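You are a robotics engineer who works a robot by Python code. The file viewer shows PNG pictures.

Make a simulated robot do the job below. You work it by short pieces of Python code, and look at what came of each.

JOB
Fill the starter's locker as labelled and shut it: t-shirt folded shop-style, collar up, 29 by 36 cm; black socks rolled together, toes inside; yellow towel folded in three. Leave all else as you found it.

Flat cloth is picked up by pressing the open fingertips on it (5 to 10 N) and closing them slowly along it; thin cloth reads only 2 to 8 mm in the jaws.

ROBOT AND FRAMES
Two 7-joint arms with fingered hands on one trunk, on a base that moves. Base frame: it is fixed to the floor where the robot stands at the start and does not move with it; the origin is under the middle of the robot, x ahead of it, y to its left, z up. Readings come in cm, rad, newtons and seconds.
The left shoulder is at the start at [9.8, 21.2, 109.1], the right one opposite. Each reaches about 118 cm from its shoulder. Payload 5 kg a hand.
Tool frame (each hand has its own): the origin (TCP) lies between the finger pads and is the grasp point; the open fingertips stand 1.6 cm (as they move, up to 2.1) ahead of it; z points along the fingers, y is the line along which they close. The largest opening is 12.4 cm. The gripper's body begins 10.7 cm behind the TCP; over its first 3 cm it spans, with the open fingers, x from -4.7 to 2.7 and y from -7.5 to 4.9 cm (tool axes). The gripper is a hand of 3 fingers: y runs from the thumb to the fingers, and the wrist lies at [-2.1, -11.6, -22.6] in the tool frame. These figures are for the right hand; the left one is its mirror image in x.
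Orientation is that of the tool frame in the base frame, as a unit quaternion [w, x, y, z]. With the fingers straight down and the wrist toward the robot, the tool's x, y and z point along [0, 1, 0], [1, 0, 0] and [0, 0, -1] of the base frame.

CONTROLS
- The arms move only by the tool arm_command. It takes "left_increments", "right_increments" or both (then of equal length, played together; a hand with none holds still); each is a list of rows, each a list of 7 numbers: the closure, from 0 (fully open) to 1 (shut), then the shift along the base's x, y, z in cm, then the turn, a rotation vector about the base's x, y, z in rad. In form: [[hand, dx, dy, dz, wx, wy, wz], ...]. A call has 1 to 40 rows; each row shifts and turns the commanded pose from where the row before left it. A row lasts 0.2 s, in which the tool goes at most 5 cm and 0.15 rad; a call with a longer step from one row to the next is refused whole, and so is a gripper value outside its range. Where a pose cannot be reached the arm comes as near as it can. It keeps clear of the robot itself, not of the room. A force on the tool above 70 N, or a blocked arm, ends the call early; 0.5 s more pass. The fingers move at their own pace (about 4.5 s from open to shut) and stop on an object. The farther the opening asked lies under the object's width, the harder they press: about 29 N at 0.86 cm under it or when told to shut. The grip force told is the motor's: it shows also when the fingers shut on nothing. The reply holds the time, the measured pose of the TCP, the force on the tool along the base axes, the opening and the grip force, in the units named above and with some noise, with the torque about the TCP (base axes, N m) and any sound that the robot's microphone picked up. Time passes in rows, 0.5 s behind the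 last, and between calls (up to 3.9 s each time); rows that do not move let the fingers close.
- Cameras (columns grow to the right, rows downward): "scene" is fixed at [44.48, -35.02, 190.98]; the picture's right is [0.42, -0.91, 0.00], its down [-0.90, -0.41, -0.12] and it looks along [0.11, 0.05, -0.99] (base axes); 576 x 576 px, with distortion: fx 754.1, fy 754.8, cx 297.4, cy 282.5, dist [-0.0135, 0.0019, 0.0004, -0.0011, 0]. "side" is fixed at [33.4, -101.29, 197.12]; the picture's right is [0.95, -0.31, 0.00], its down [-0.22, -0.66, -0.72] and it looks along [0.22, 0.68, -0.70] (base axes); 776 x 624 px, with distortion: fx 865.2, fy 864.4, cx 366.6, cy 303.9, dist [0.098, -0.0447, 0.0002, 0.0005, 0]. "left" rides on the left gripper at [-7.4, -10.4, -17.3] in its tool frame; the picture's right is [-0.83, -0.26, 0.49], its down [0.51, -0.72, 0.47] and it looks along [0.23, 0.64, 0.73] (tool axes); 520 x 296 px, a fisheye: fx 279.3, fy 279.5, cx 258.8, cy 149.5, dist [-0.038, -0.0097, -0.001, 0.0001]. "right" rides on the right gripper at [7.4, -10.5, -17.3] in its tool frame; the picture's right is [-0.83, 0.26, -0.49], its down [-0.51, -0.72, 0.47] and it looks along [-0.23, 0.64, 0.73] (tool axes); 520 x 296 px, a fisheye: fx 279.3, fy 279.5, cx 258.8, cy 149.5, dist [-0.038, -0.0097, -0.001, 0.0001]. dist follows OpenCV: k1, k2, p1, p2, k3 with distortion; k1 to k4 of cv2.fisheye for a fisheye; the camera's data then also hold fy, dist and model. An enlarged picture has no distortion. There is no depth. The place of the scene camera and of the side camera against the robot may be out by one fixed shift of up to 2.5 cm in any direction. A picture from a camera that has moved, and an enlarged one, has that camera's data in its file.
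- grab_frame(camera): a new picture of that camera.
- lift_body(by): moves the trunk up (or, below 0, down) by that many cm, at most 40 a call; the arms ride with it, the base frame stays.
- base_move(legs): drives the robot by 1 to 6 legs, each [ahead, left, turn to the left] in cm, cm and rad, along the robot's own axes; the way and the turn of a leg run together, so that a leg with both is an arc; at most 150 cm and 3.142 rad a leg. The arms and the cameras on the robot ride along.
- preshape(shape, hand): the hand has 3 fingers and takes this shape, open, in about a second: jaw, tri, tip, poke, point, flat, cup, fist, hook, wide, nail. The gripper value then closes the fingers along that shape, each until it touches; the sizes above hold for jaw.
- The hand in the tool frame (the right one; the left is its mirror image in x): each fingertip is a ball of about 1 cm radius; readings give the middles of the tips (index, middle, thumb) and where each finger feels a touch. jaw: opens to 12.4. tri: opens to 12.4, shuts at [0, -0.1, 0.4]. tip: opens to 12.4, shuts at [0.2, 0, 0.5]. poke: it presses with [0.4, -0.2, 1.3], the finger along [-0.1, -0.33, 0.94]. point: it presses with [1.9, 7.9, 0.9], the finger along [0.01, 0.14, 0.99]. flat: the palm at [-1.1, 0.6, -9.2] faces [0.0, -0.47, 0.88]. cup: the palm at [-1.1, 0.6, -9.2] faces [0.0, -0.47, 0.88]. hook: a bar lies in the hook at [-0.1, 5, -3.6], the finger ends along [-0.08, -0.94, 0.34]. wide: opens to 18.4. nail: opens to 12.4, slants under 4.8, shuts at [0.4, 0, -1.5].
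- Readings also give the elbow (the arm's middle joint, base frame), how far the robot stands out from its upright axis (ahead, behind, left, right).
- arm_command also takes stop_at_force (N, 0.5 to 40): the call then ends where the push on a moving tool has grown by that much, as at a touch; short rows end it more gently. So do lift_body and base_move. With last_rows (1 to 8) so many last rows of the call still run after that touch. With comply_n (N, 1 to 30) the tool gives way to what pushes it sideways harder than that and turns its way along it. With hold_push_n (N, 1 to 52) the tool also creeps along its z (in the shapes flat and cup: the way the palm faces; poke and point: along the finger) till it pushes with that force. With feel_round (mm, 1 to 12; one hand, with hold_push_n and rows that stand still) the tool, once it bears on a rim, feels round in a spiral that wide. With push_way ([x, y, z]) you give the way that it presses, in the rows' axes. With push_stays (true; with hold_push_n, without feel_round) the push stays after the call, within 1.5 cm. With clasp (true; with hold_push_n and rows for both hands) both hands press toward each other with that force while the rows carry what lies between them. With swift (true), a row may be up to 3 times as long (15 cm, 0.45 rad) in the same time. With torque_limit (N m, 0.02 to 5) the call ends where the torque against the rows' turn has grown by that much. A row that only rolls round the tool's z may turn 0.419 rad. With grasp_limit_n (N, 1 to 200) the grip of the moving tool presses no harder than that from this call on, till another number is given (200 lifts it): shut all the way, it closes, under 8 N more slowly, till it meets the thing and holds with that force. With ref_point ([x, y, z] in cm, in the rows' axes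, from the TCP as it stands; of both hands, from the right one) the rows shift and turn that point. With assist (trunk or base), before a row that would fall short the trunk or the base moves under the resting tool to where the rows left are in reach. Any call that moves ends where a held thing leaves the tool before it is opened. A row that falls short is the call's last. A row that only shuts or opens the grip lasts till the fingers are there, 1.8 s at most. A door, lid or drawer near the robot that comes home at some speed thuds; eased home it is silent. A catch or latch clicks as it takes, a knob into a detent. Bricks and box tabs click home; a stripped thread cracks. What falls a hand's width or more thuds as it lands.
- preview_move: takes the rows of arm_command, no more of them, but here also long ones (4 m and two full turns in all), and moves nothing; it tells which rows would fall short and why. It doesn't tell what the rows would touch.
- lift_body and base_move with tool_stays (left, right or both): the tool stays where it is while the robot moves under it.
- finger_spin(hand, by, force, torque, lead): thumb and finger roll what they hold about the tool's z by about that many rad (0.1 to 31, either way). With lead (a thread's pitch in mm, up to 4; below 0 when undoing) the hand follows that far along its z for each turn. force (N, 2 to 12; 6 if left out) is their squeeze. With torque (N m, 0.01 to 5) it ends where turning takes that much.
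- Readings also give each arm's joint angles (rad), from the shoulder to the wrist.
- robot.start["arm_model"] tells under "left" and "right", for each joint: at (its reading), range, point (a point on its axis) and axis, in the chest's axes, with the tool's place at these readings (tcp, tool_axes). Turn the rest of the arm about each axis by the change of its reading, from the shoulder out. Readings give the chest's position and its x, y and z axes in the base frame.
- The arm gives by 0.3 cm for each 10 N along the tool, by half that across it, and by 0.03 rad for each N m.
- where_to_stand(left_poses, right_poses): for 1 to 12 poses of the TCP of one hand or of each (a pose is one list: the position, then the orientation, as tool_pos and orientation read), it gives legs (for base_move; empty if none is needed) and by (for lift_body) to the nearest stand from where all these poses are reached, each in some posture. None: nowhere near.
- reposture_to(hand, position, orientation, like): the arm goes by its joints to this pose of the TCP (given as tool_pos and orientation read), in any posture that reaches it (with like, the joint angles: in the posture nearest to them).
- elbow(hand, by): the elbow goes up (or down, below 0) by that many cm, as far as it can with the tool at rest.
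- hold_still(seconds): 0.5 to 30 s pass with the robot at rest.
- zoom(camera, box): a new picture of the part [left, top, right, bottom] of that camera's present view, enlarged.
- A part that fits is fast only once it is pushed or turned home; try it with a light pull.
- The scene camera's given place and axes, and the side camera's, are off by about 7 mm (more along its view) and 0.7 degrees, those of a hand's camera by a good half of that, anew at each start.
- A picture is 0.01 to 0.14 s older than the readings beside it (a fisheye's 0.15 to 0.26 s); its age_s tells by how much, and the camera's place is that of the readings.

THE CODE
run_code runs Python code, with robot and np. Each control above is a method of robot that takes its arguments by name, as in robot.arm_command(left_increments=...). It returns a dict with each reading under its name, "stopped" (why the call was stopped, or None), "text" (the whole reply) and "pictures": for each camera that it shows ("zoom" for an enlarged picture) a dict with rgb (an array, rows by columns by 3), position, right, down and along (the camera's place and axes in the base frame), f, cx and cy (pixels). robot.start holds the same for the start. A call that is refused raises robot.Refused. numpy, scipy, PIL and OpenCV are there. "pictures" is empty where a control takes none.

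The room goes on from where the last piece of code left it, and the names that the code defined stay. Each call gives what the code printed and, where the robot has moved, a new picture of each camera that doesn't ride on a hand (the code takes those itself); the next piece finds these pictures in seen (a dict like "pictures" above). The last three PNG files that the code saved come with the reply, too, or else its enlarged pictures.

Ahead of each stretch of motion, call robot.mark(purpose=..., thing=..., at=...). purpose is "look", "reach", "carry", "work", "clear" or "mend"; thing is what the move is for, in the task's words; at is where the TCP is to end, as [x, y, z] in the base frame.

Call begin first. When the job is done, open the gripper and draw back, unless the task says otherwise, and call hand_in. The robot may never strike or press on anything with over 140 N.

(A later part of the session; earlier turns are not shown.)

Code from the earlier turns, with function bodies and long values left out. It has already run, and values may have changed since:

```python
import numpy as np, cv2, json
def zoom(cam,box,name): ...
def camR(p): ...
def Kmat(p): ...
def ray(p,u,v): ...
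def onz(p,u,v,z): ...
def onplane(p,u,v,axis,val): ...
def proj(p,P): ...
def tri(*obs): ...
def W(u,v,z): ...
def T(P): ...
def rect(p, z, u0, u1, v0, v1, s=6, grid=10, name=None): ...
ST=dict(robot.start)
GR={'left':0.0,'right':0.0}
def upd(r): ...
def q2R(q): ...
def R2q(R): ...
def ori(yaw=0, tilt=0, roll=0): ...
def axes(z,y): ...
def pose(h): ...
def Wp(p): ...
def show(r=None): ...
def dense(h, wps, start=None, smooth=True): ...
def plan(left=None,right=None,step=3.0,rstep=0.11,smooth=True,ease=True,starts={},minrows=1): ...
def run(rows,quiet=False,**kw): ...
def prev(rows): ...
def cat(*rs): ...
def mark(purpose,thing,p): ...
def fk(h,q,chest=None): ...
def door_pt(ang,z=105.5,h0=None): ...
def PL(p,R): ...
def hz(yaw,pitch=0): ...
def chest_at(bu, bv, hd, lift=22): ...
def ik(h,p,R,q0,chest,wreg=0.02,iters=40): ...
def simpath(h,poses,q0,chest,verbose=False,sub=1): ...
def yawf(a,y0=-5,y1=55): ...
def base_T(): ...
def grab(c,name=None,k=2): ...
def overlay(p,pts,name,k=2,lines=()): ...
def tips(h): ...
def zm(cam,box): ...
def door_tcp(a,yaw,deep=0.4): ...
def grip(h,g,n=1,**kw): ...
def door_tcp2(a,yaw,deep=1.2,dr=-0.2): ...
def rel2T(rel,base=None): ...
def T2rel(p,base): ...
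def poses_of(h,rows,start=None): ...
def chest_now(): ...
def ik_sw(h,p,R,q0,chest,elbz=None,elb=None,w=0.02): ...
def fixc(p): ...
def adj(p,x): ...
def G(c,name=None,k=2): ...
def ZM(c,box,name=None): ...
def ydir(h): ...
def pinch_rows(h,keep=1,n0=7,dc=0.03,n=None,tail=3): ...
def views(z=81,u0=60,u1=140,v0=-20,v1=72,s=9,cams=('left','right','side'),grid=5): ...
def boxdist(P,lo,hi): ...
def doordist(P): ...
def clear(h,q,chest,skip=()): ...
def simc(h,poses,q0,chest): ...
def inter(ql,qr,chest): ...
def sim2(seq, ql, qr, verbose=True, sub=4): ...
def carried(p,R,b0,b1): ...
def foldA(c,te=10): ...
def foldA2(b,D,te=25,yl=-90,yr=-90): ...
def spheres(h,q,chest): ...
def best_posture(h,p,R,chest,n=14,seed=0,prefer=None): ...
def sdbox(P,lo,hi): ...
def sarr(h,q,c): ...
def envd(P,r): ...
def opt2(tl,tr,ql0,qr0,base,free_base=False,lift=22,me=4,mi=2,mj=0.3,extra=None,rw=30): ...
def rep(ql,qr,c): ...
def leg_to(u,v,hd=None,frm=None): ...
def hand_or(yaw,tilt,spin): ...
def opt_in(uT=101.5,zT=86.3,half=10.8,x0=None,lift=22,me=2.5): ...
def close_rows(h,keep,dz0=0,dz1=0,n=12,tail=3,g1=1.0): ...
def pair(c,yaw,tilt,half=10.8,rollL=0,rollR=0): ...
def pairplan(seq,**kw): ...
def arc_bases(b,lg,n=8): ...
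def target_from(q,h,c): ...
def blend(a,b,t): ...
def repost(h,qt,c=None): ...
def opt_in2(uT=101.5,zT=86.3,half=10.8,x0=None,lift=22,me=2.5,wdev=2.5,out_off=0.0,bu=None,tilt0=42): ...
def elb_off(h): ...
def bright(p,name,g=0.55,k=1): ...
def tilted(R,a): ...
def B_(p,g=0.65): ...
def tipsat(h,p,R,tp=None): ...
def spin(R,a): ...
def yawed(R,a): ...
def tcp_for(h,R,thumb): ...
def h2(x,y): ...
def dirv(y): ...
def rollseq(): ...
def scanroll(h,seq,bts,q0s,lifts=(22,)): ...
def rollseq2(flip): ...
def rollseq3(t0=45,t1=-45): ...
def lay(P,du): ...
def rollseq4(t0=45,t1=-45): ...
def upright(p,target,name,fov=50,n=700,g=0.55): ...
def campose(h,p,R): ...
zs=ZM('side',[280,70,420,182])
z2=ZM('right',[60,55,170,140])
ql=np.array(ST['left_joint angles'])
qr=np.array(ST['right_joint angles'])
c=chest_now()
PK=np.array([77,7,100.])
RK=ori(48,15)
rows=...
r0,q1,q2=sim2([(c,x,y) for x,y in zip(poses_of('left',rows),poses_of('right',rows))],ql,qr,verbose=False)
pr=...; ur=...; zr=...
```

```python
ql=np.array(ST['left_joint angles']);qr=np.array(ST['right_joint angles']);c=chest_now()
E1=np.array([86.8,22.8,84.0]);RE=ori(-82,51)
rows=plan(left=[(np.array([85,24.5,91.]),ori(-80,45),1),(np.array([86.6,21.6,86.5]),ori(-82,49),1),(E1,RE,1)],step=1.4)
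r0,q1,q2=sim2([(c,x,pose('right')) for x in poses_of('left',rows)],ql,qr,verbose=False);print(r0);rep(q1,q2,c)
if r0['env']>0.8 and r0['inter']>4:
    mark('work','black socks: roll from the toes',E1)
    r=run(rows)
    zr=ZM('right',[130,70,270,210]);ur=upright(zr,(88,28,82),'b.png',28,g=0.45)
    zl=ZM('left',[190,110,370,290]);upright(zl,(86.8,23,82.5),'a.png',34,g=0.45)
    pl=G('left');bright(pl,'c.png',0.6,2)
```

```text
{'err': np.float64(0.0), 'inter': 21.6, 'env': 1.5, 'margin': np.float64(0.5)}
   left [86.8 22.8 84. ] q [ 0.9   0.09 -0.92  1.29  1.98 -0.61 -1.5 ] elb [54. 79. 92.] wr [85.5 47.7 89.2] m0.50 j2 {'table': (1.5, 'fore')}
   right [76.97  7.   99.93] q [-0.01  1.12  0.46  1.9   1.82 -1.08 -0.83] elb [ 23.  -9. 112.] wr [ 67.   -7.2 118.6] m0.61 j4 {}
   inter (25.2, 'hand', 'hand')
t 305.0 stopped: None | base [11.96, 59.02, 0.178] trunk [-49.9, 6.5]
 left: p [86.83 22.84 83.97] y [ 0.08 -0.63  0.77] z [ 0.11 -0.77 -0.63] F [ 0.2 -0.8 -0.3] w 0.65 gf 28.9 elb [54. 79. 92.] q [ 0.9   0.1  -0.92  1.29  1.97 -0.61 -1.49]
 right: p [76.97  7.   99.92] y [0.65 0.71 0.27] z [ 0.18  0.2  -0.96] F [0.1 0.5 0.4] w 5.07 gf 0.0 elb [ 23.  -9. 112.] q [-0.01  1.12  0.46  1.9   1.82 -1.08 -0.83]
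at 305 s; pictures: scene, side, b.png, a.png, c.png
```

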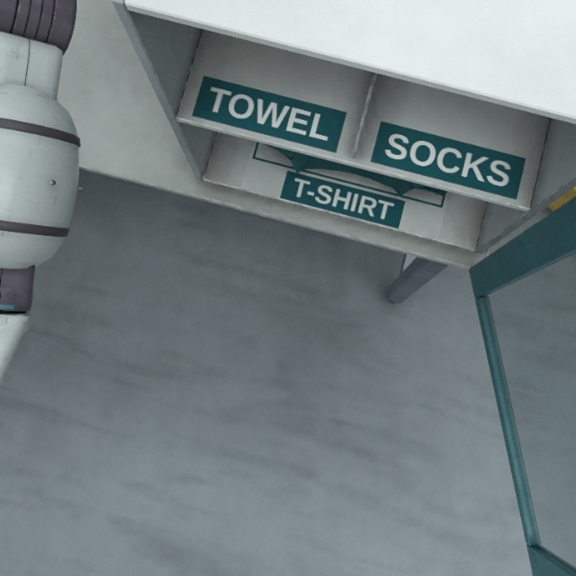

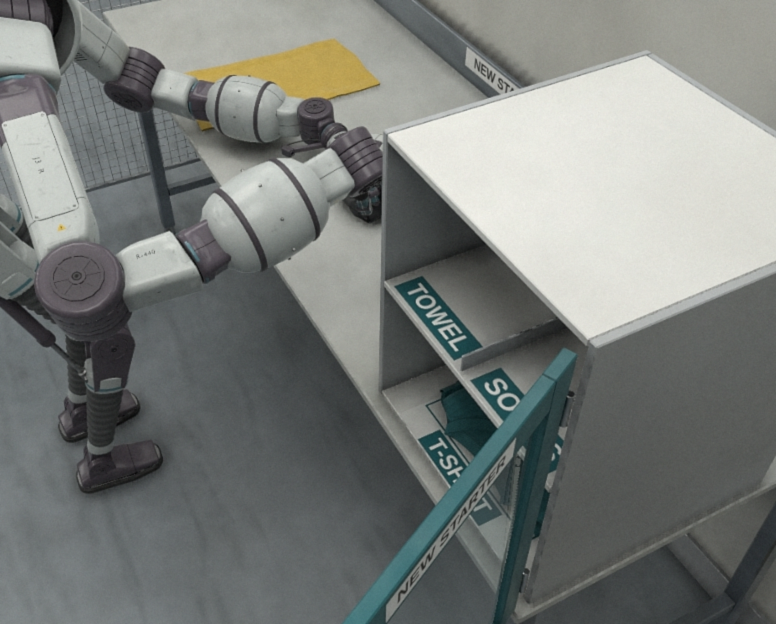

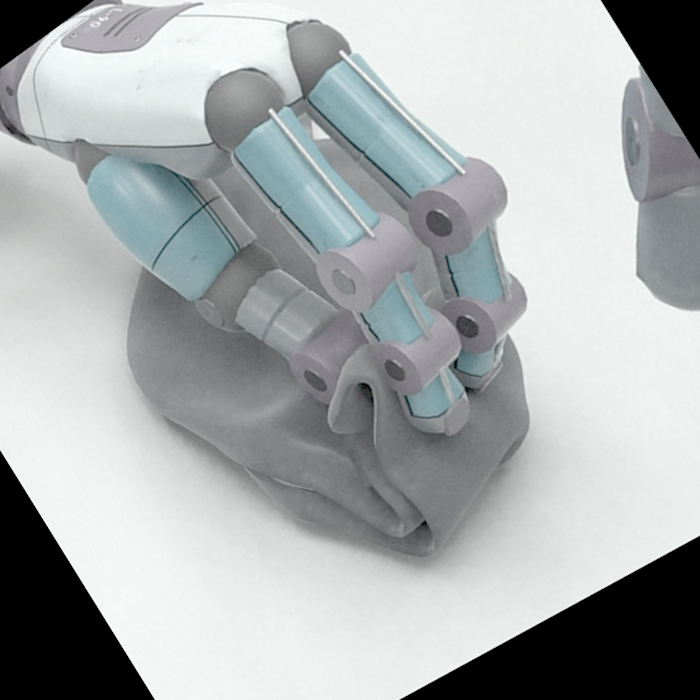

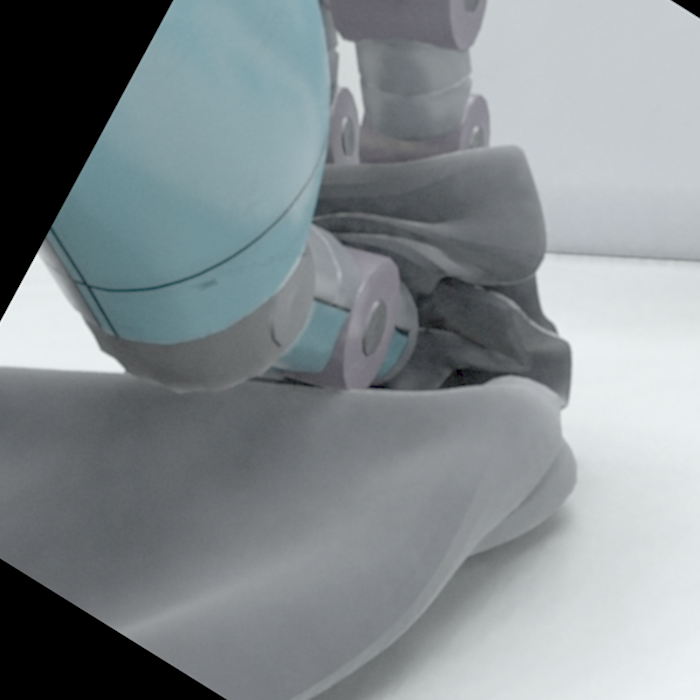

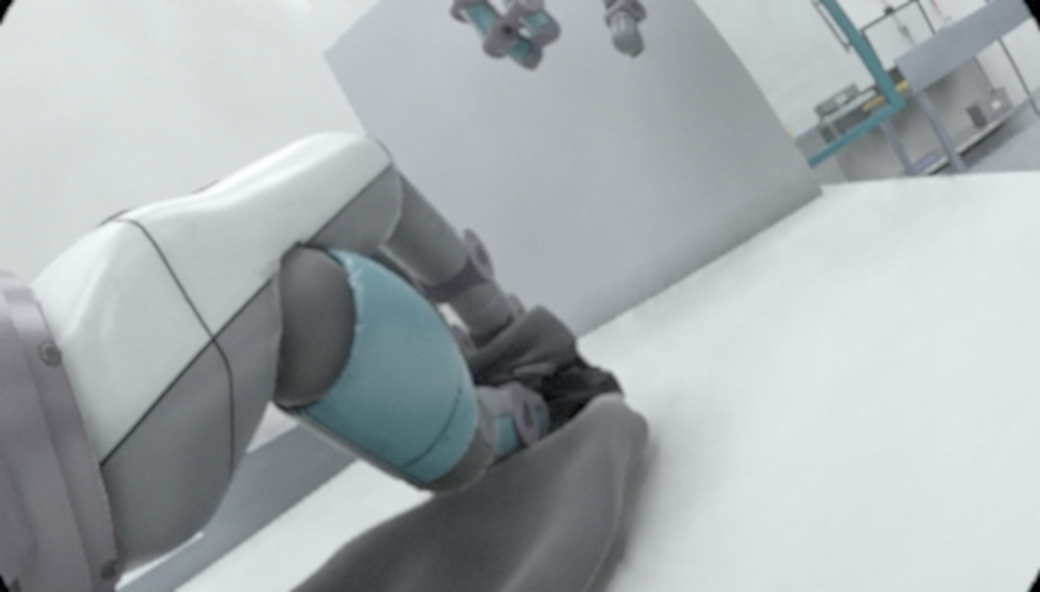

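```python
pL,RL=pose('left');y=ydir('left');fw=dirv(98)
ql=np.array(ST['left_joint angles']);qr=np.array(ST['right_joint angles']);c=chest_now()
VL=np.array([80,55,98.]);RV=ori(-50,22)
r1=plan(left=[(pL+y*1.1+[0,0,0.1],RL,0.82)],step=0.3,ease=False,minrows=5)
p1=pL+y*1.1+[0,0,0.1]
GR['left']=0.82
r2=plan(left=[(p1+fw*2+[0,0,0.5],RL,0.82),(p1+fw*5+[0,0,1.8],RL,0.82)],starts={'left':(p1,RL)},step=0.8,ease=False)
p2=p1+fw*5+[0,0,1.8]
r3=plan(left=[(p2+fw*6+[0,0,4],ori(-78,45),0.82),(VL,RV,0.82)],starts={'left':(p2,RL)},step=3.0)
GR['left']=1
rows=cat(r1,r2,r3)
r0,q1,q2=sim2([(c,x,pose('right')) for x in poses_of('left',rows)],ql,qr,verbose=False);print(r0,len(rows['left_increments']));rep(q1,q2,c)
if r0['env']>0.8:
    mark('clear','black socks',VL)
    r=run(rows)
    zr=ZM('right',[130,60,280,210]);ur=upright(zr,(89,29,82),'b.png',30,g=0.45)
    rect(zr,81.5,74,108,12,52,s=18,grid=2,name='c.png')
    pl=G('left');print(proj(pl,Wp([88,28,82])))
    x,y_=proj(pl,Wp([89,30,82]))[0];zl=ZM('left',[int(x-80),max(0,int(y_-80)),int(x+80),min(296,int(y_+80))]);ul=upright(zl,(89,30,82),'a.png',34,g=0.45)
```

```text
{'err': np.float64(0.0), 'inter': 24.2, 'env': 1.7, 'margin': np.float64(0.25)} 24
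   left [80. 55. 98.] q [ 0.97  0.79 -0.91  2.26  0.69 -0.88  0.37] elb [ 50. 109. 104.] wr [ 69.3  71.1 114.6] m0.25 j4 {}
   right [76.97  7.   99.92] q [-0.01  1.12  0.46  1.9   1.82 -1.08 -0.82] elb [ 23.  -9. 112.] wr [ 67.   -7.1 118.6] m0.61 j4 {}
   inter (44.9, 'hand', 'hand')
t 310.3 stopped: None | base [11.96, 59.02, 0.178] trunk [-49.9, 6.5]
 left: p [79.92 55.05 98.03] y [ 0.6  -0.71  0.37] z [ 0.24 -0.29 -0.93] F [-0.3 -0.5  0. ] w 2.23 gf 0.0 elb [ 49. 108. 102.] q [ 0.93  0.76 -0.86  2.26  0.7  -0.91  0.33]
 right: p [76.96  6.99 99.91] y [0.65 0.71 0.27] z [ 0.18  0.2  -0.96] F [-0.1  0.6  0.4] w 5.07 gf 0.0 elb [ 23.  -9. 112.] q [-0.01  1.11  0.45  1.9   1.82 -1.08 -0.83]
[[346.55 128.33]]
at 310 s; pictures: scene, side, b.png, c.png, a.png
```

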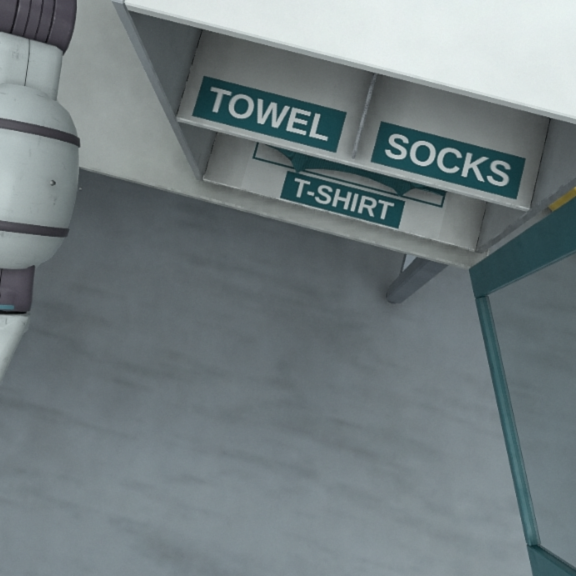

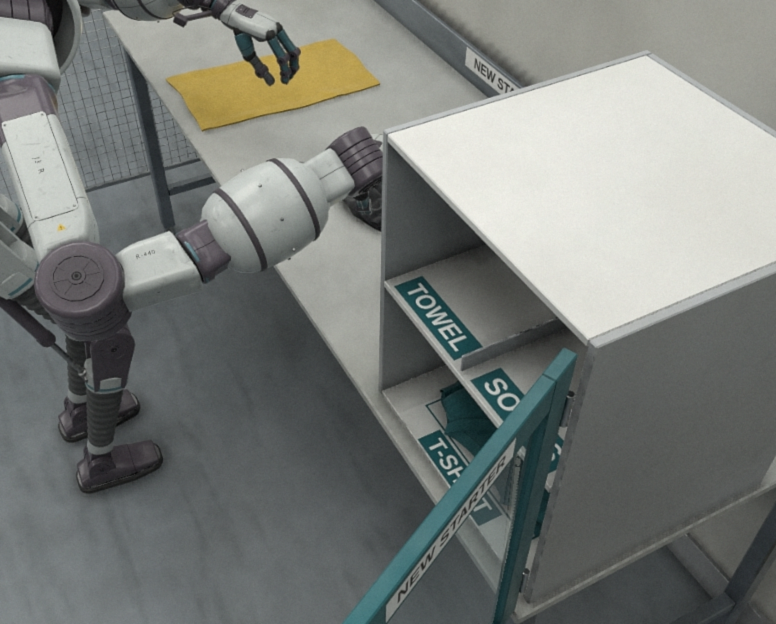

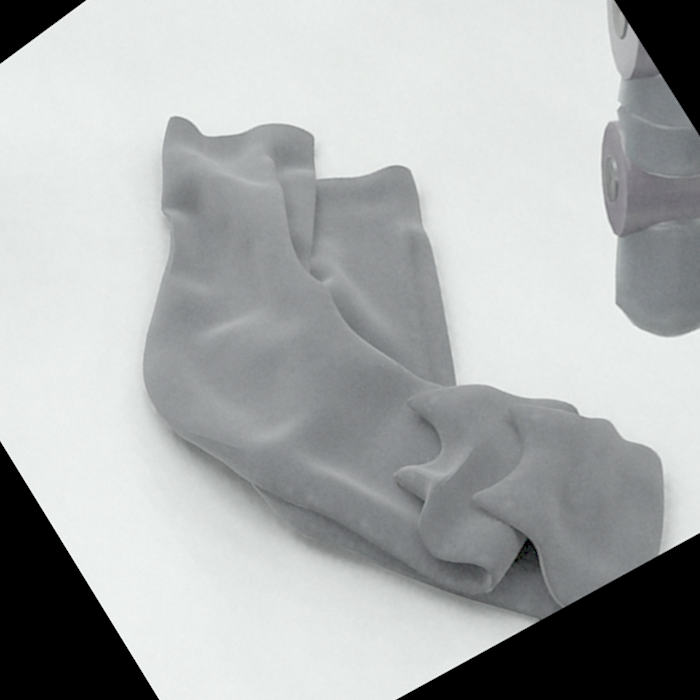

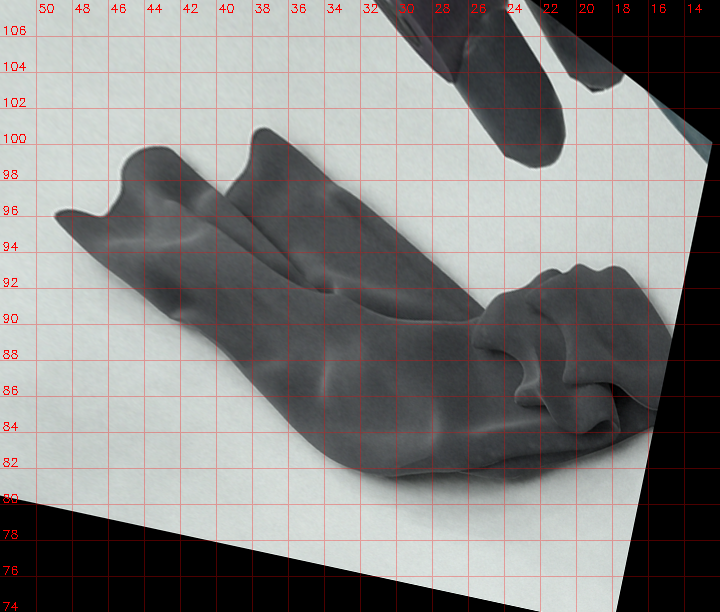

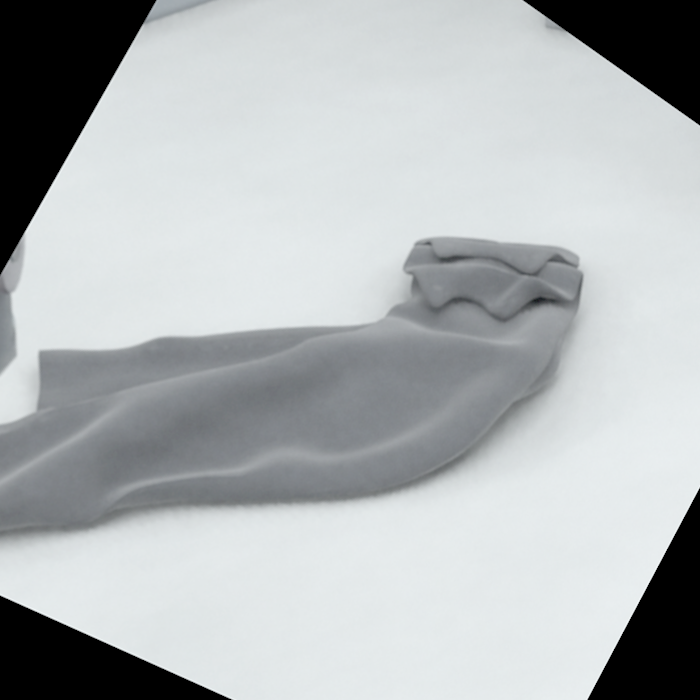

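```python
def zat(cam,P,half,fov,name,g=0.45):
    p=G(cam);x,y=proj(p,Wp(P))[0];H,Wd=p['rgb'].shape[:2]
    x=np.clip(x,half,Wd-half);y=np.clip(y,half,H-half)
    z=ZM(cam,[int(x-half),int(y-half),int(x+half),int(y+half)]);return z,upright(z,P,name,fov,g=g)
zr,ur=zat('right',(88,21,82),60,20,'b.png')
zl,ul=zat('left',(88,21,82),45,15,'a.png')
print(T(zr['position']),T(zl['position']))
```

```text
[ 61.67   1.03 113.86] [ 63.49  63.05 110.38]
at 310 s; pictures: b.png, a.png
```

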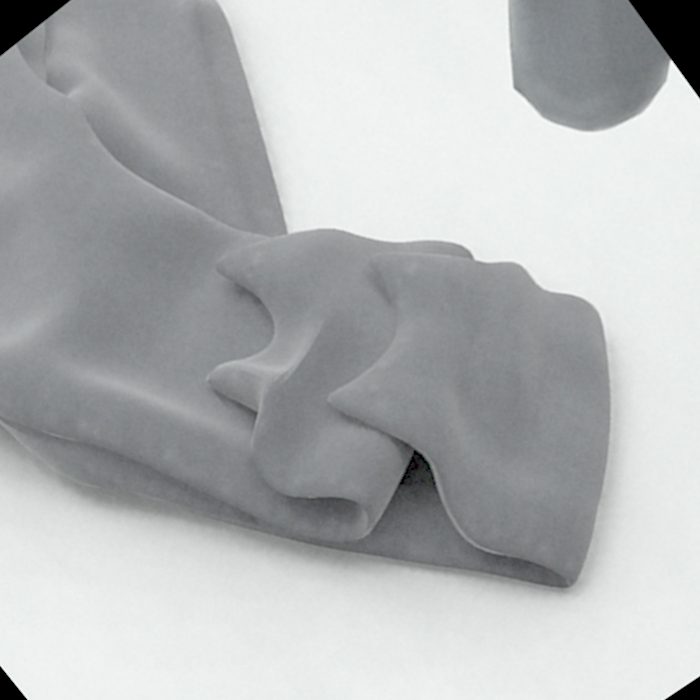

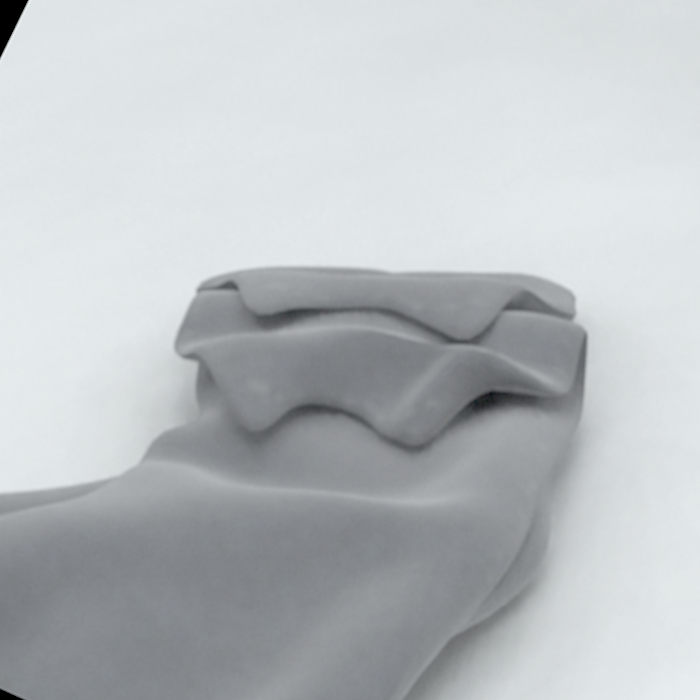

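```python
for nm,r_,l_ in(('A tip far',(217,265),(255,432)),('A tip near',(208,380),(416,447)),('B tip near',(330,400),(472,340)),('B tip far',(370,262),(258,315)),('A fold near top',(366,505),(585,330))):
    X,e=tri((ur,*r_),(ul,*l_));print(nm,T(X),e)
for z in(80.5,81.2,82): print(z,'B fold near',T(onz(ur,573,585,z)).round(1),'far',T(onz(ur,600,310,z)).round(1),'A fold near',T(onz(ur,366,535,z)).round(1))
```

```text
A tip far [87.96 25.05 82.28] [0.17, 0.17]
A tip near [85.31 23.13 81.69] [0.14, 0.14]
B tip near [85.77 19.97 82.53] [0.19, 0.19]
B tip far [89.83 21.84 82.83] [0.11, 0.11]
A fold near top [84.16 17.74 82.08] [0.14, 0.14]
80.5 B fold near [86.3 13.7 80.5] far [94.1 17.8 80.5] A fold near [84.8 18.1 80.5]
81.2 B fold near [85.8 13.4 81.2] far [93.4 17.5 81.2] A fold near [84.3 17.7 81.2]
82 B fold near [85.2 13.1 82. ] far [92.7 17.1 82. ] A fold near [83.7 17.3 82. ]
at 310 s; pictures: none, as the robot has not moved
```

```python
ZT=79.9
def cage(P0,yaw,th,fi,lat=0.0):
    # th, fi: (x,z) of thumb and finger ball centres along the rolling line, z above the table
    th=np.array(th,float);fi=np.array(fi,float);d=fi-th;D=np.linalg.norm(d);t=np.degrees(np.arctan2(d[1],d[0]))
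    m=(th+fi)/2;zt=np.array([np.sin(np.radians(t)),-np.cos(np.radians(t))]);m=m-0.42*zt
    p=np.array([P0[0],P0[1],ZT])+m[0]*dirv(yaw)+(lat-0.2)*dirv(yaw-90)+[0,0,m[1]]
    return p,ori(yaw,t),float(np.clip((14.35-D)/12.25,0,1))
def cageplan(P0,yaw,pts,lat=0.0,h='right',vmax=0.5,start=None,vb=1.0):
    # pts: list of (th,fi); straight lines of both balls, finger speed limited
    rows=[];p,R=start or pose(h);g=GR[h]
    A=np.array(pts,float);out=[]
    for a,b in zip(A[:-1],A[1:]):
        ca,cb=cage(P0,yaw,*a,lat),cage(P0,yaw,*b,lat)
        n=int(np.ceil(max(abs(cb[2]-ca[2])*12.25/vmax,(cb[1]*ca[1].inv()).magnitude()/0.12,np.linalg.norm(b-a,axis=1).max()/vb,1)))
        for k in range(1,n+1): out.append(cage(P0,yaw,*(a+(b-a)*k/n),lat))
    for q,Rq,gq in out:
        rows.append([gq,*map(float,Wp(q-p)),*map(float,(Rq*R.inv()).as_rotvec())]);p,R=q,Rq
    return {h+'_increments':rows}
def balls(P0,yaw,h='right'):
    t=tips(h)-[P0[0],P0[1],ZT];return np.c_[t@dirv(yaw),t@dirv(yaw-90),t[:,2]].round(2)
P0=(89.6,15.5);YW=108
S0=((-1.7,1.2),(10.8,1.9))
p,R,g=cage(P0,YW,*S0,lat=0.2)
ql=np.array(ST['left_joint angles']);qr=np.array(ST['right_joint angles']);c=chest_now()
rows=plan(right=[(np.array([86,16,93.]),blend(pose('right')[1],R,0.7),0.35),(p+[0,0,3.5],R,g+0.02),(p+[0,0,0.9],R,g)],step=2.2,rstep=0.1)
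r0,q1,q2=sim2([(c,pose('left'),x) for x in poses_of('right',rows)],ql,qr,verbose=False);print(r0,len(rows['right_increments']));rep(q1,q2,c)
simc('right',[(p,ori(YW,25)),(p+3*dirv(YW),ori(YW,-20)),(p+6*dirv(YW)+[0,0,1],ori(YW,-50))],q2,c)
if r0['env']>2 and r0['err']<0.5:
    mark('reach','black socks (rolled end)',p)
    r=run(rows);print(balls(P0,YW))
    pr=G('right');bright(pr,'c.png',0.55,2)
    zl,ul=zat('left',(88,21,83),55,20,'a.png')
```

```text
{'err': np.float64(0.0), 'inter': 32.5, 'env': 99, 'margin': np.float64(0.25)} 15
   left [79.92 55.05 98.03] q [ 0.93  0.76 -0.86  2.26  0.7  -0.91  0.33] elb [ 49. 108. 102.] wr [ 69.2  71.1 114.6] m0.25 j4 {}
   right [88.2  19.8  82.77] q [ 1.15  0.91 -0.92  1.33  1.85 -1.51 -1.66] elb [ 51.  -1. 111.] wr [ 94.2   8.3 104.6] m0.50 j6 {}
   inter (33.5, 'hand', 'hand')
[88. 20. 82.] err 0.0 q [ 1.19  0.84 -1.01  1.    2.23 -1.65 -1.91] elb [ 54.   1. 110.] m0.36 j6 {}
[87. 23. 82.] err 0.0 q [ 1.33  0.96 -1.26  1.6   1.53 -1.32 -1.32] elb [ 53.  -2. 115.] m0.68 j6 {}
[86. 26. 83.] err 0.0 q [ 1.44  0.84 -1.48  1.78  1.02 -1.52 -0.89] elb [ 58.   2. 116.] m0.48 j6 {'table': (4.9, 'hand')}
t 313.8 stopped: None | base [11.96, 59.02, 0.178] trunk [-49.9, 6.5]
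 left: p [79.94 55.01 98.01] y [ 0.6  -0.71  0.37] z [ 0.24 -0.29 -0.93] F [-0.2 -0.6 -0.2] w 2.23 gf 0.1 elb [ 49. 108. 102.] q [ 0.93  0.76 -0.86  2.26  0.7  -0.92  0.33]
 right: p [88.24 19.8  82.79] y [-0.31  0.95  0.05] z [-0.02  0.05 -1.  ] F [ 0.5  0.4 -0.1] w 10.38 gf 0.1 elb [ 50.   2. 105.] q [ 0.98  0.79 -0.56  1.33  1.62 -1.68 -1.62]
[[10.69 -0.82  2.7 ]
 [10.74  1.67  2.63]
 [-1.81  0.01  2.23]]
at 314 s; pictures: scene, side, c.png, a.png
```

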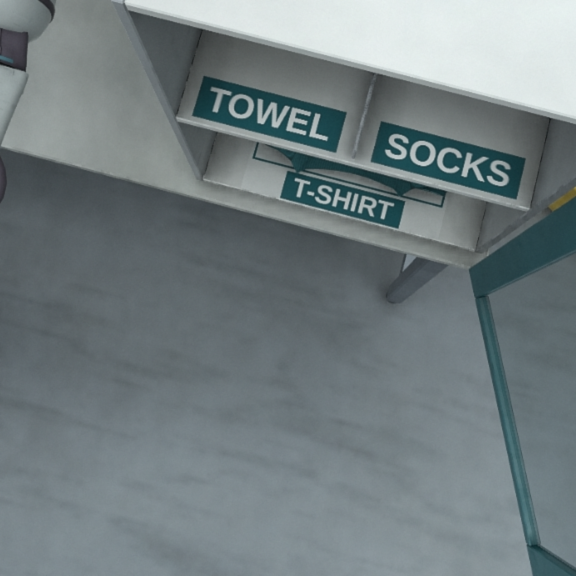

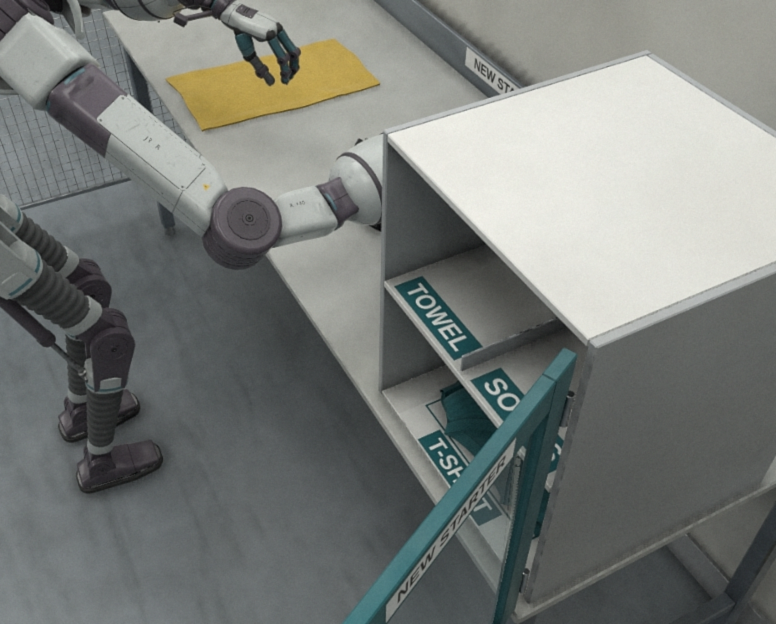

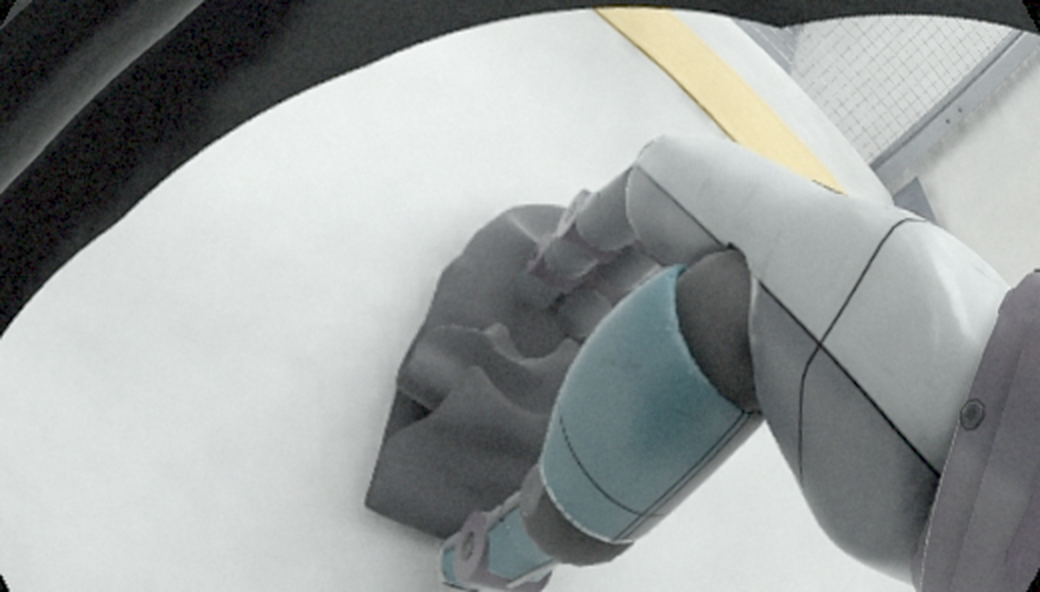

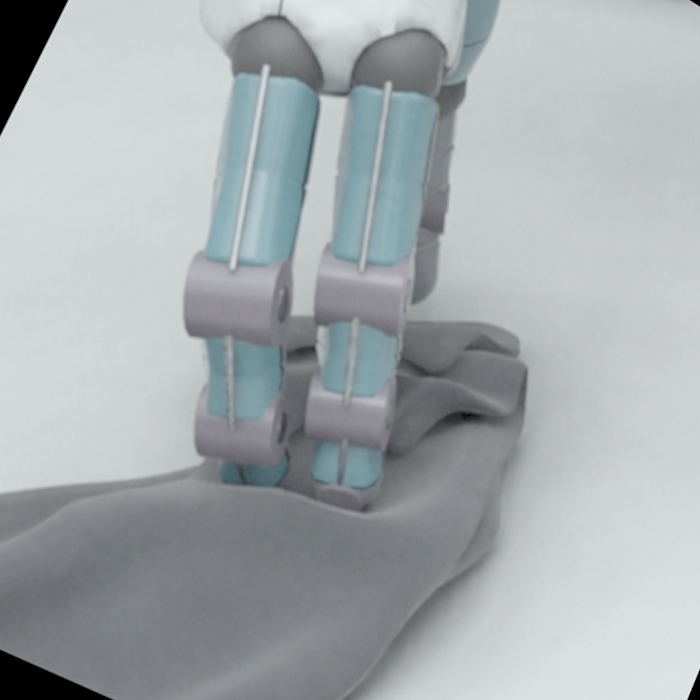

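```python
def selfc(h,q,c):
    S=spheres(h,q,c);cam=[s for s in S if s[0]=='cam'][0]
    return round(float(min(np.linalg.norm(cam[1]-s[1])-cam[2]-s[2] for s in S if s[0]=='fore')),1)
qr=np.array(ST['right_joint angles']);c=chest_now()
print('now',selfc('right',qr,c))
p,R=pose('right')
for bt in[(22,56,0),(28,40,10),(30,30,15),(30,20,20),(26,15,10),(30,10,10)]:
    cc=chest_at(*bt);out=[]
    for ez in(105,115,125):
        q,e,pts=ik_sw('right',p,R,qr,cc,elbz=ez,w=0.05);out.append((round(float(e),1),selfc('right',q,cc),pts[3].round(0).tolist(),round(float(q[5]),2),round(float(q[6]),2),clear('right',q,cc)))
    print(bt);[print('   ',o) for o in out]
zs=ZM('side',[300,100,420,240],'a.png')
```

```text
now -4.0
(22, 56, 0)
    (0.0, -3.9, [50.0, 2.0, 105.0], -1.67, -1.62, {})
    (0.0, -1.3, [53.0, -2.0, 115.0], -1.4, -1.69, {})
    (0.0, 1.4, [56.0, -3.0, 125.0], -1.17, -1.85, {})
(28, 40, 10)
    (0.0, -2.3, [57.0, -15.0, 105.0], -1.41, -1.3, {'lwall': (1.1, 'elbow'), 'shelf': (1.1, 'elbow')})
    (0.0, 0.5, [60.0, -18.0, 115.0], -1.14, -1.36, {'lwall': (-3.8, 'elbow'), 'shelf': (0.4, 'elbow')})
    (0.0, 2.3, [65.0, -18.0, 125.0], -0.9, -1.5, {'lwall': (-4.7, 'elbow'), 'top': (-0.6, 'elbow')})
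(30, 30, 15)
    (0.0, -0.5, [63.0, -23.0, 105.0], -1.27, -1.12, {'lwall': (-5.3, 'elbow'), 'shelf': (-6.7, 'elbow')})
    (0.0, 1.7, [67.0, -25.0, 115.0], -1.0, -1.16, {'lwall': (-6.0, 'upper'), 'shelf': (-1.6, 'elbow')})
    (0.0, 3.1, [72.0, -24.0, 125.0], -0.75, -1.28, {'lwall': (-6.0, 'upper'), 'top': (-1.4, 'elbow')})
(30, 20, 20)
    (0.0, 1.2, [69.0, -28.0, 105.0], -1.17, -0.96, {'lwall': (-4.8, 'upper'), 'shelf': (-6.8, 'elbow')})
    (0.0, 2.6, [74.0, -30.0, 115.0], -0.9, -0.97, {'lwall': (-5.9, 'upper'), 'shelf': (-1.6, 'elbow')})
    (0.0, 3.9, [79.0, -28.0, 125.0], -0.64, -1.08, {'lwall': (-6.0, 'upper'), 'top': (-1.3, 'elbow')})
(26, 15, 10)
    (0.0, 1.0, [68.0, -27.0, 105.0], -1.18, -0.98, {'lwall': (-4.9, 'fore'), 'shelf': (-6.8, 'elbow')})
    (0.0, 2.5, [73.0, -29.0, 115.0], -0.91, -1.01, {'lwall': (-4.8, 'upper'), 'shelf': (-1.7, 'elbow')})
    (0.0, 3.7, [77.0, -27.0, 125.0], -0.66, -1.15, {'lwall': (-6.0, 'upper'), 'top': (-1.4, 'elbow')})
(30, 10, 10)
    (0.0, 1.8, [73.0, -31.0, 105.0], -1.11, -0.85, {'lwall': (-3.2, 'fore'), 'shelf': (-6.8, 'elbow'), 'div': (4.2, 'elbow')})
    (0.0, 3.2, [78.0, -32.0, 115.0], -0.84, -0.86, {'lwall': (-4.6, 'upper'), 'shelf': (-1.7, 'elbow'), 'div': (3.7, 'elbow')})
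    (0.0, 4.3, [82.0, -29.0, 125.0], -0.58, -0.98, {'lwall': (-6.0, 'upper'), 'top': (-1.4, 'elbow')})
at 314 s; pictures: a.png
```

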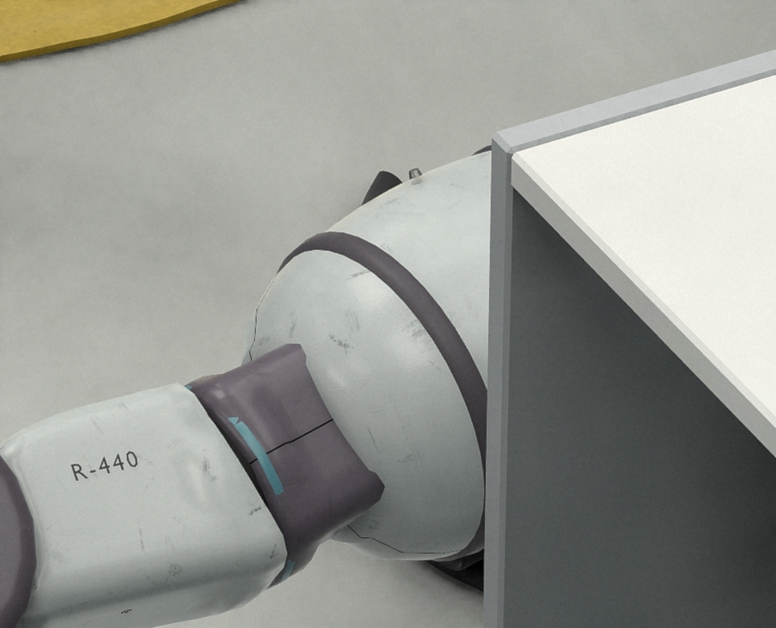

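```python
mark('mend','right elbow up, to keep the hand camera off the forearm',pose('right')[0])
r=upd(robot.elbow(hand='right',by=19));show(r)
qr=np.array(ST['right_joint angles']);c=chest_now();print(selfc('right',qr,c),clear('right',qr,c))
pr=G('right');bright(pr,'c.png',0.55,2);print(balls(P0,YW))
```

```text
t 316.5 stopped: None | base [11.96, 59.02, 0.178] trunk [-49.9, 6.5]
 left: p [79.97 55.   97.99] y [ 0.6  -0.71  0.37] z [ 0.24 -0.29 -0.93] F [-0.  -0.6 -0.3] w 2.23 gf 0.0 elb [ 49. 108. 102.] q [ 0.93  0.76 -0.86  2.26  0.71 -0.92  0.33]
 right: p [88.21 19.82 82.74] y [-0.31  0.95  0.05] z [-0.01  0.05 -1.  ] F [0.3 0.  0.1] w 10.46 gf 0.0 elb [ 56.  -3. 124.] q [ 1.71  0.98 -1.84  1.33  2.32 -1.19 -1.84]
1.3 {}
[[10.82 -0.9   2.63]
 [10.78  1.62  2.59]
 [-1.8   0.03  2.19]]
at 317 s; pictures: scene, side, c.png
```

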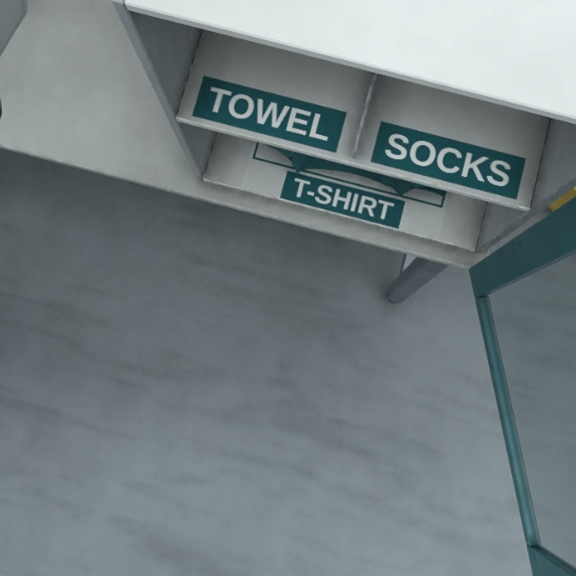

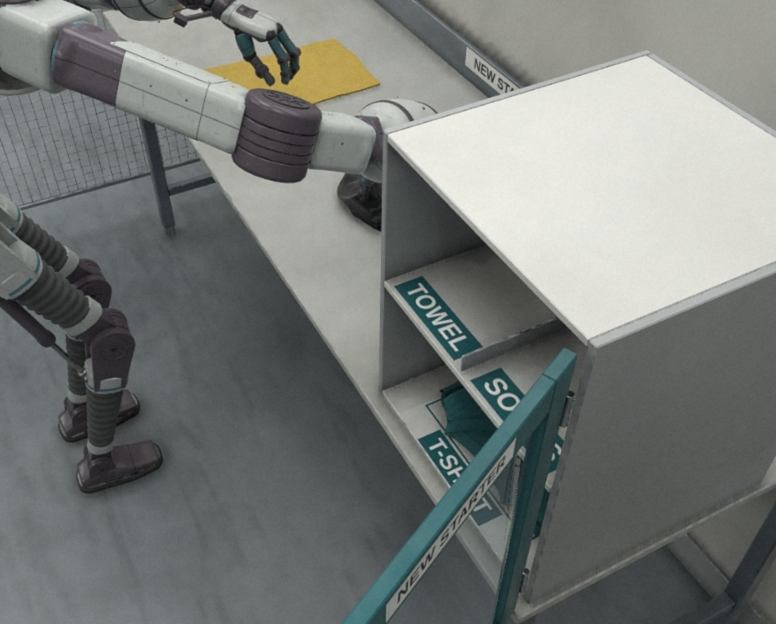

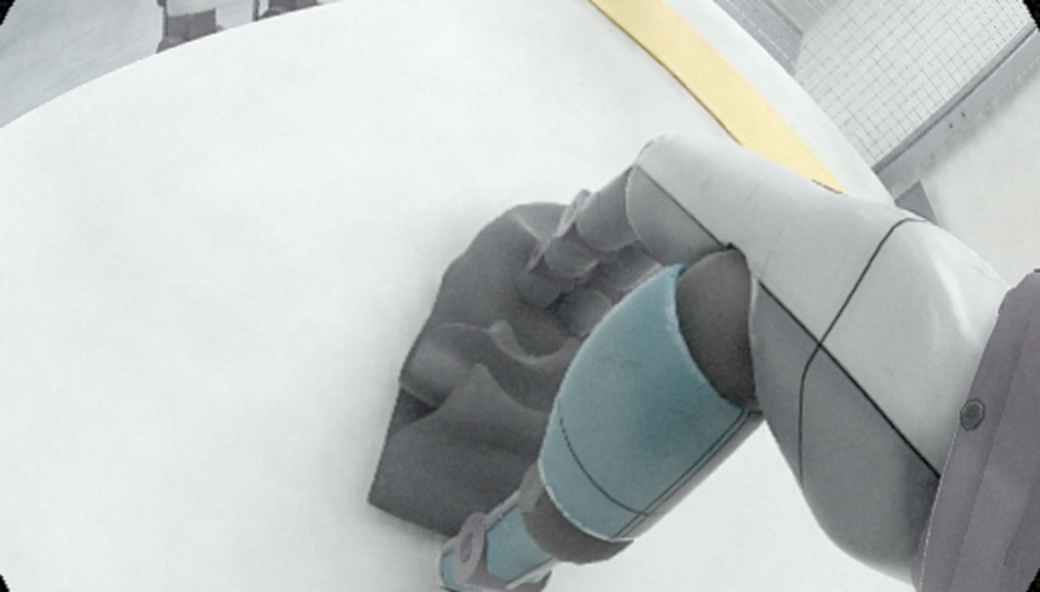

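```python
mark('work','black socks: roll',pose('right')[0]+[0,0,-1.2])
g=GR['right']
r=run({'right_increments':[[g,0,0,-0.35,0,0,0]]*2+[[g,0,0,-0.2,0,0,0]]*5},stop_at_force=2)
print(balls(P0,YW))
zs=ZM('side',[320,160,400,240]);bright(zs,'a.png',0.45)
z=ZM('right',[160,130,330,296]);bright(z,'c.png',0.45)
```

```text
t 318.1 stopped: stopped in row 6 (right hand): the force on the tool changed by as much as was asked; the commanded pose now lies on the row's line, as far along as the tool got | base [11.96, 59.02, 0.178] trunk [-49.8, 6.5]
 left: p [79.97 55.   97.98] y [ 0.6  -0.71  0.37] z [ 0.24 -0.29 -0.93] F [-0.1 -0.5 -0.2] w 2.23 gf 0.1 elb [ 49. 108. 102.] q [ 0.93  0.76 -0.86  2.26  0.71 -0.92  0.33]
 right: p [88.25 19.83 81.82] y [-0.31  0.95  0.05] z [-0.01  0.05 -1.  ] F [0.1 0.3 1. ] w 10.47 gf 0.0 elb [ 56.  -3. 124.] q [ 1.69  0.97 -1.83  1.32  2.31 -1.19 -1.84]
  > stopped in row 6 (right hand): the force on the tool changed by as much as was asked; the commanded pose now lies on the row's line, as far along as the tool got
[[10.81 -0.86  1.71]
 [10.77  1.66  1.67]
 [-1.81  0.07  1.27]]
at 318 s; pictures: scene, side, a.png, c.png
```

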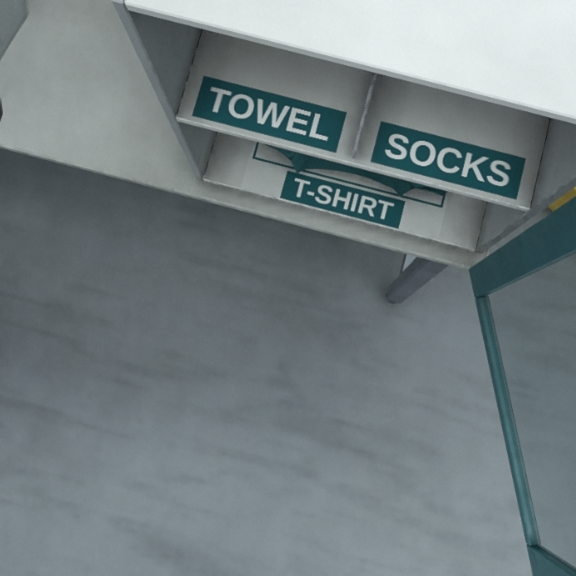

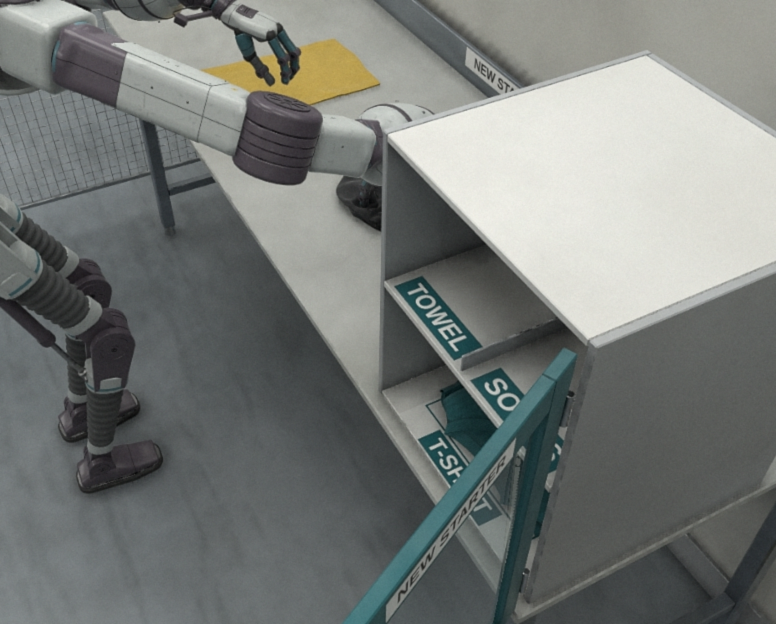

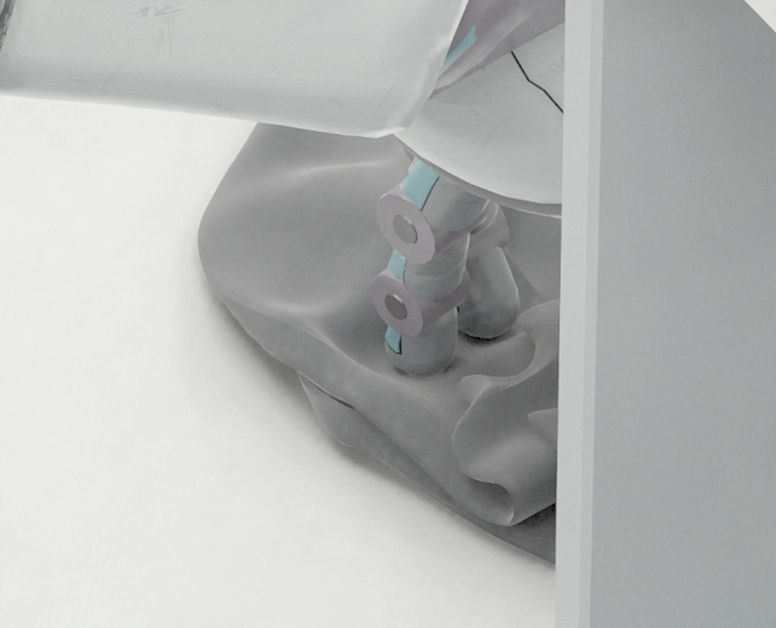

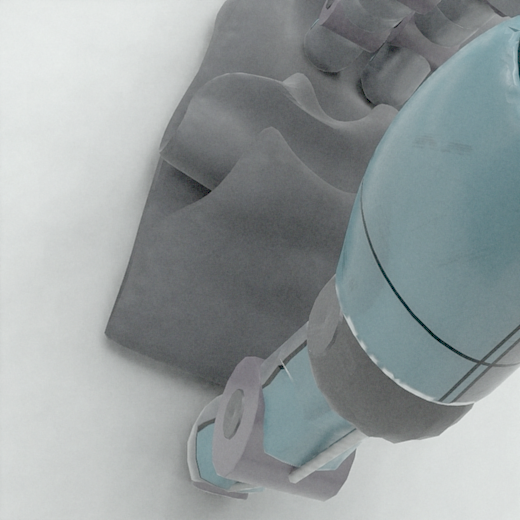

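```python
F=(10.8,1.8)
rows=cageplan(P0,YW,[((-1.7,1.17),(10.8,1.87)),((-0.5,1.15),F),((0.5,1.45),F),((1.8,2.2),F)],lat=0.2,vmax=0.35)
r=run(rows);print(balls(P0,YW),selfc('right',np.array(ST['right_joint angles']),chest_now()))
zs=ZM('side',[320,160,400,240]);bright(zs,'a.png',0.45)
z=ZM('right',[160,130,330,296]);bright(z,'c.png',0.45)
zl,ul=zat('left',(88,20,83),45,15,'b.png')
```

```text
t 320.8 stopped: None | base [11.96, 59.02, 0.178] trunk [-49.8, 6.5]
 left: p [79.95 55.01 97.99] y [ 0.6  -0.71  0.37] z [ 0.24 -0.29 -0.93] F [-0.2 -0.6 -0.2] w 2.23 gf 0.1 elb [ 49. 108. 102.] q [ 0.93  0.76 -0.86  2.26  0.71 -0.92  0.33]
 right: p [87.64 21.47 82.35] y [-0.3   0.95 -0.04] z [ 0.01 -0.04 -1.  ] F [0.6 0.6 0.9] w 7.1 gf 0.0 elb [ 56.  -3. 125.] q [ 1.73  0.98 -1.85  1.43  2.2  -1.11 -1.71]
[[10.81 -0.83  1.76]
 [10.77  1.62  1.81]
 [ 1.72  0.02  2.23]] 1.4
at 321 s; pictures: scene, side, a.png, c.png, b.png
```

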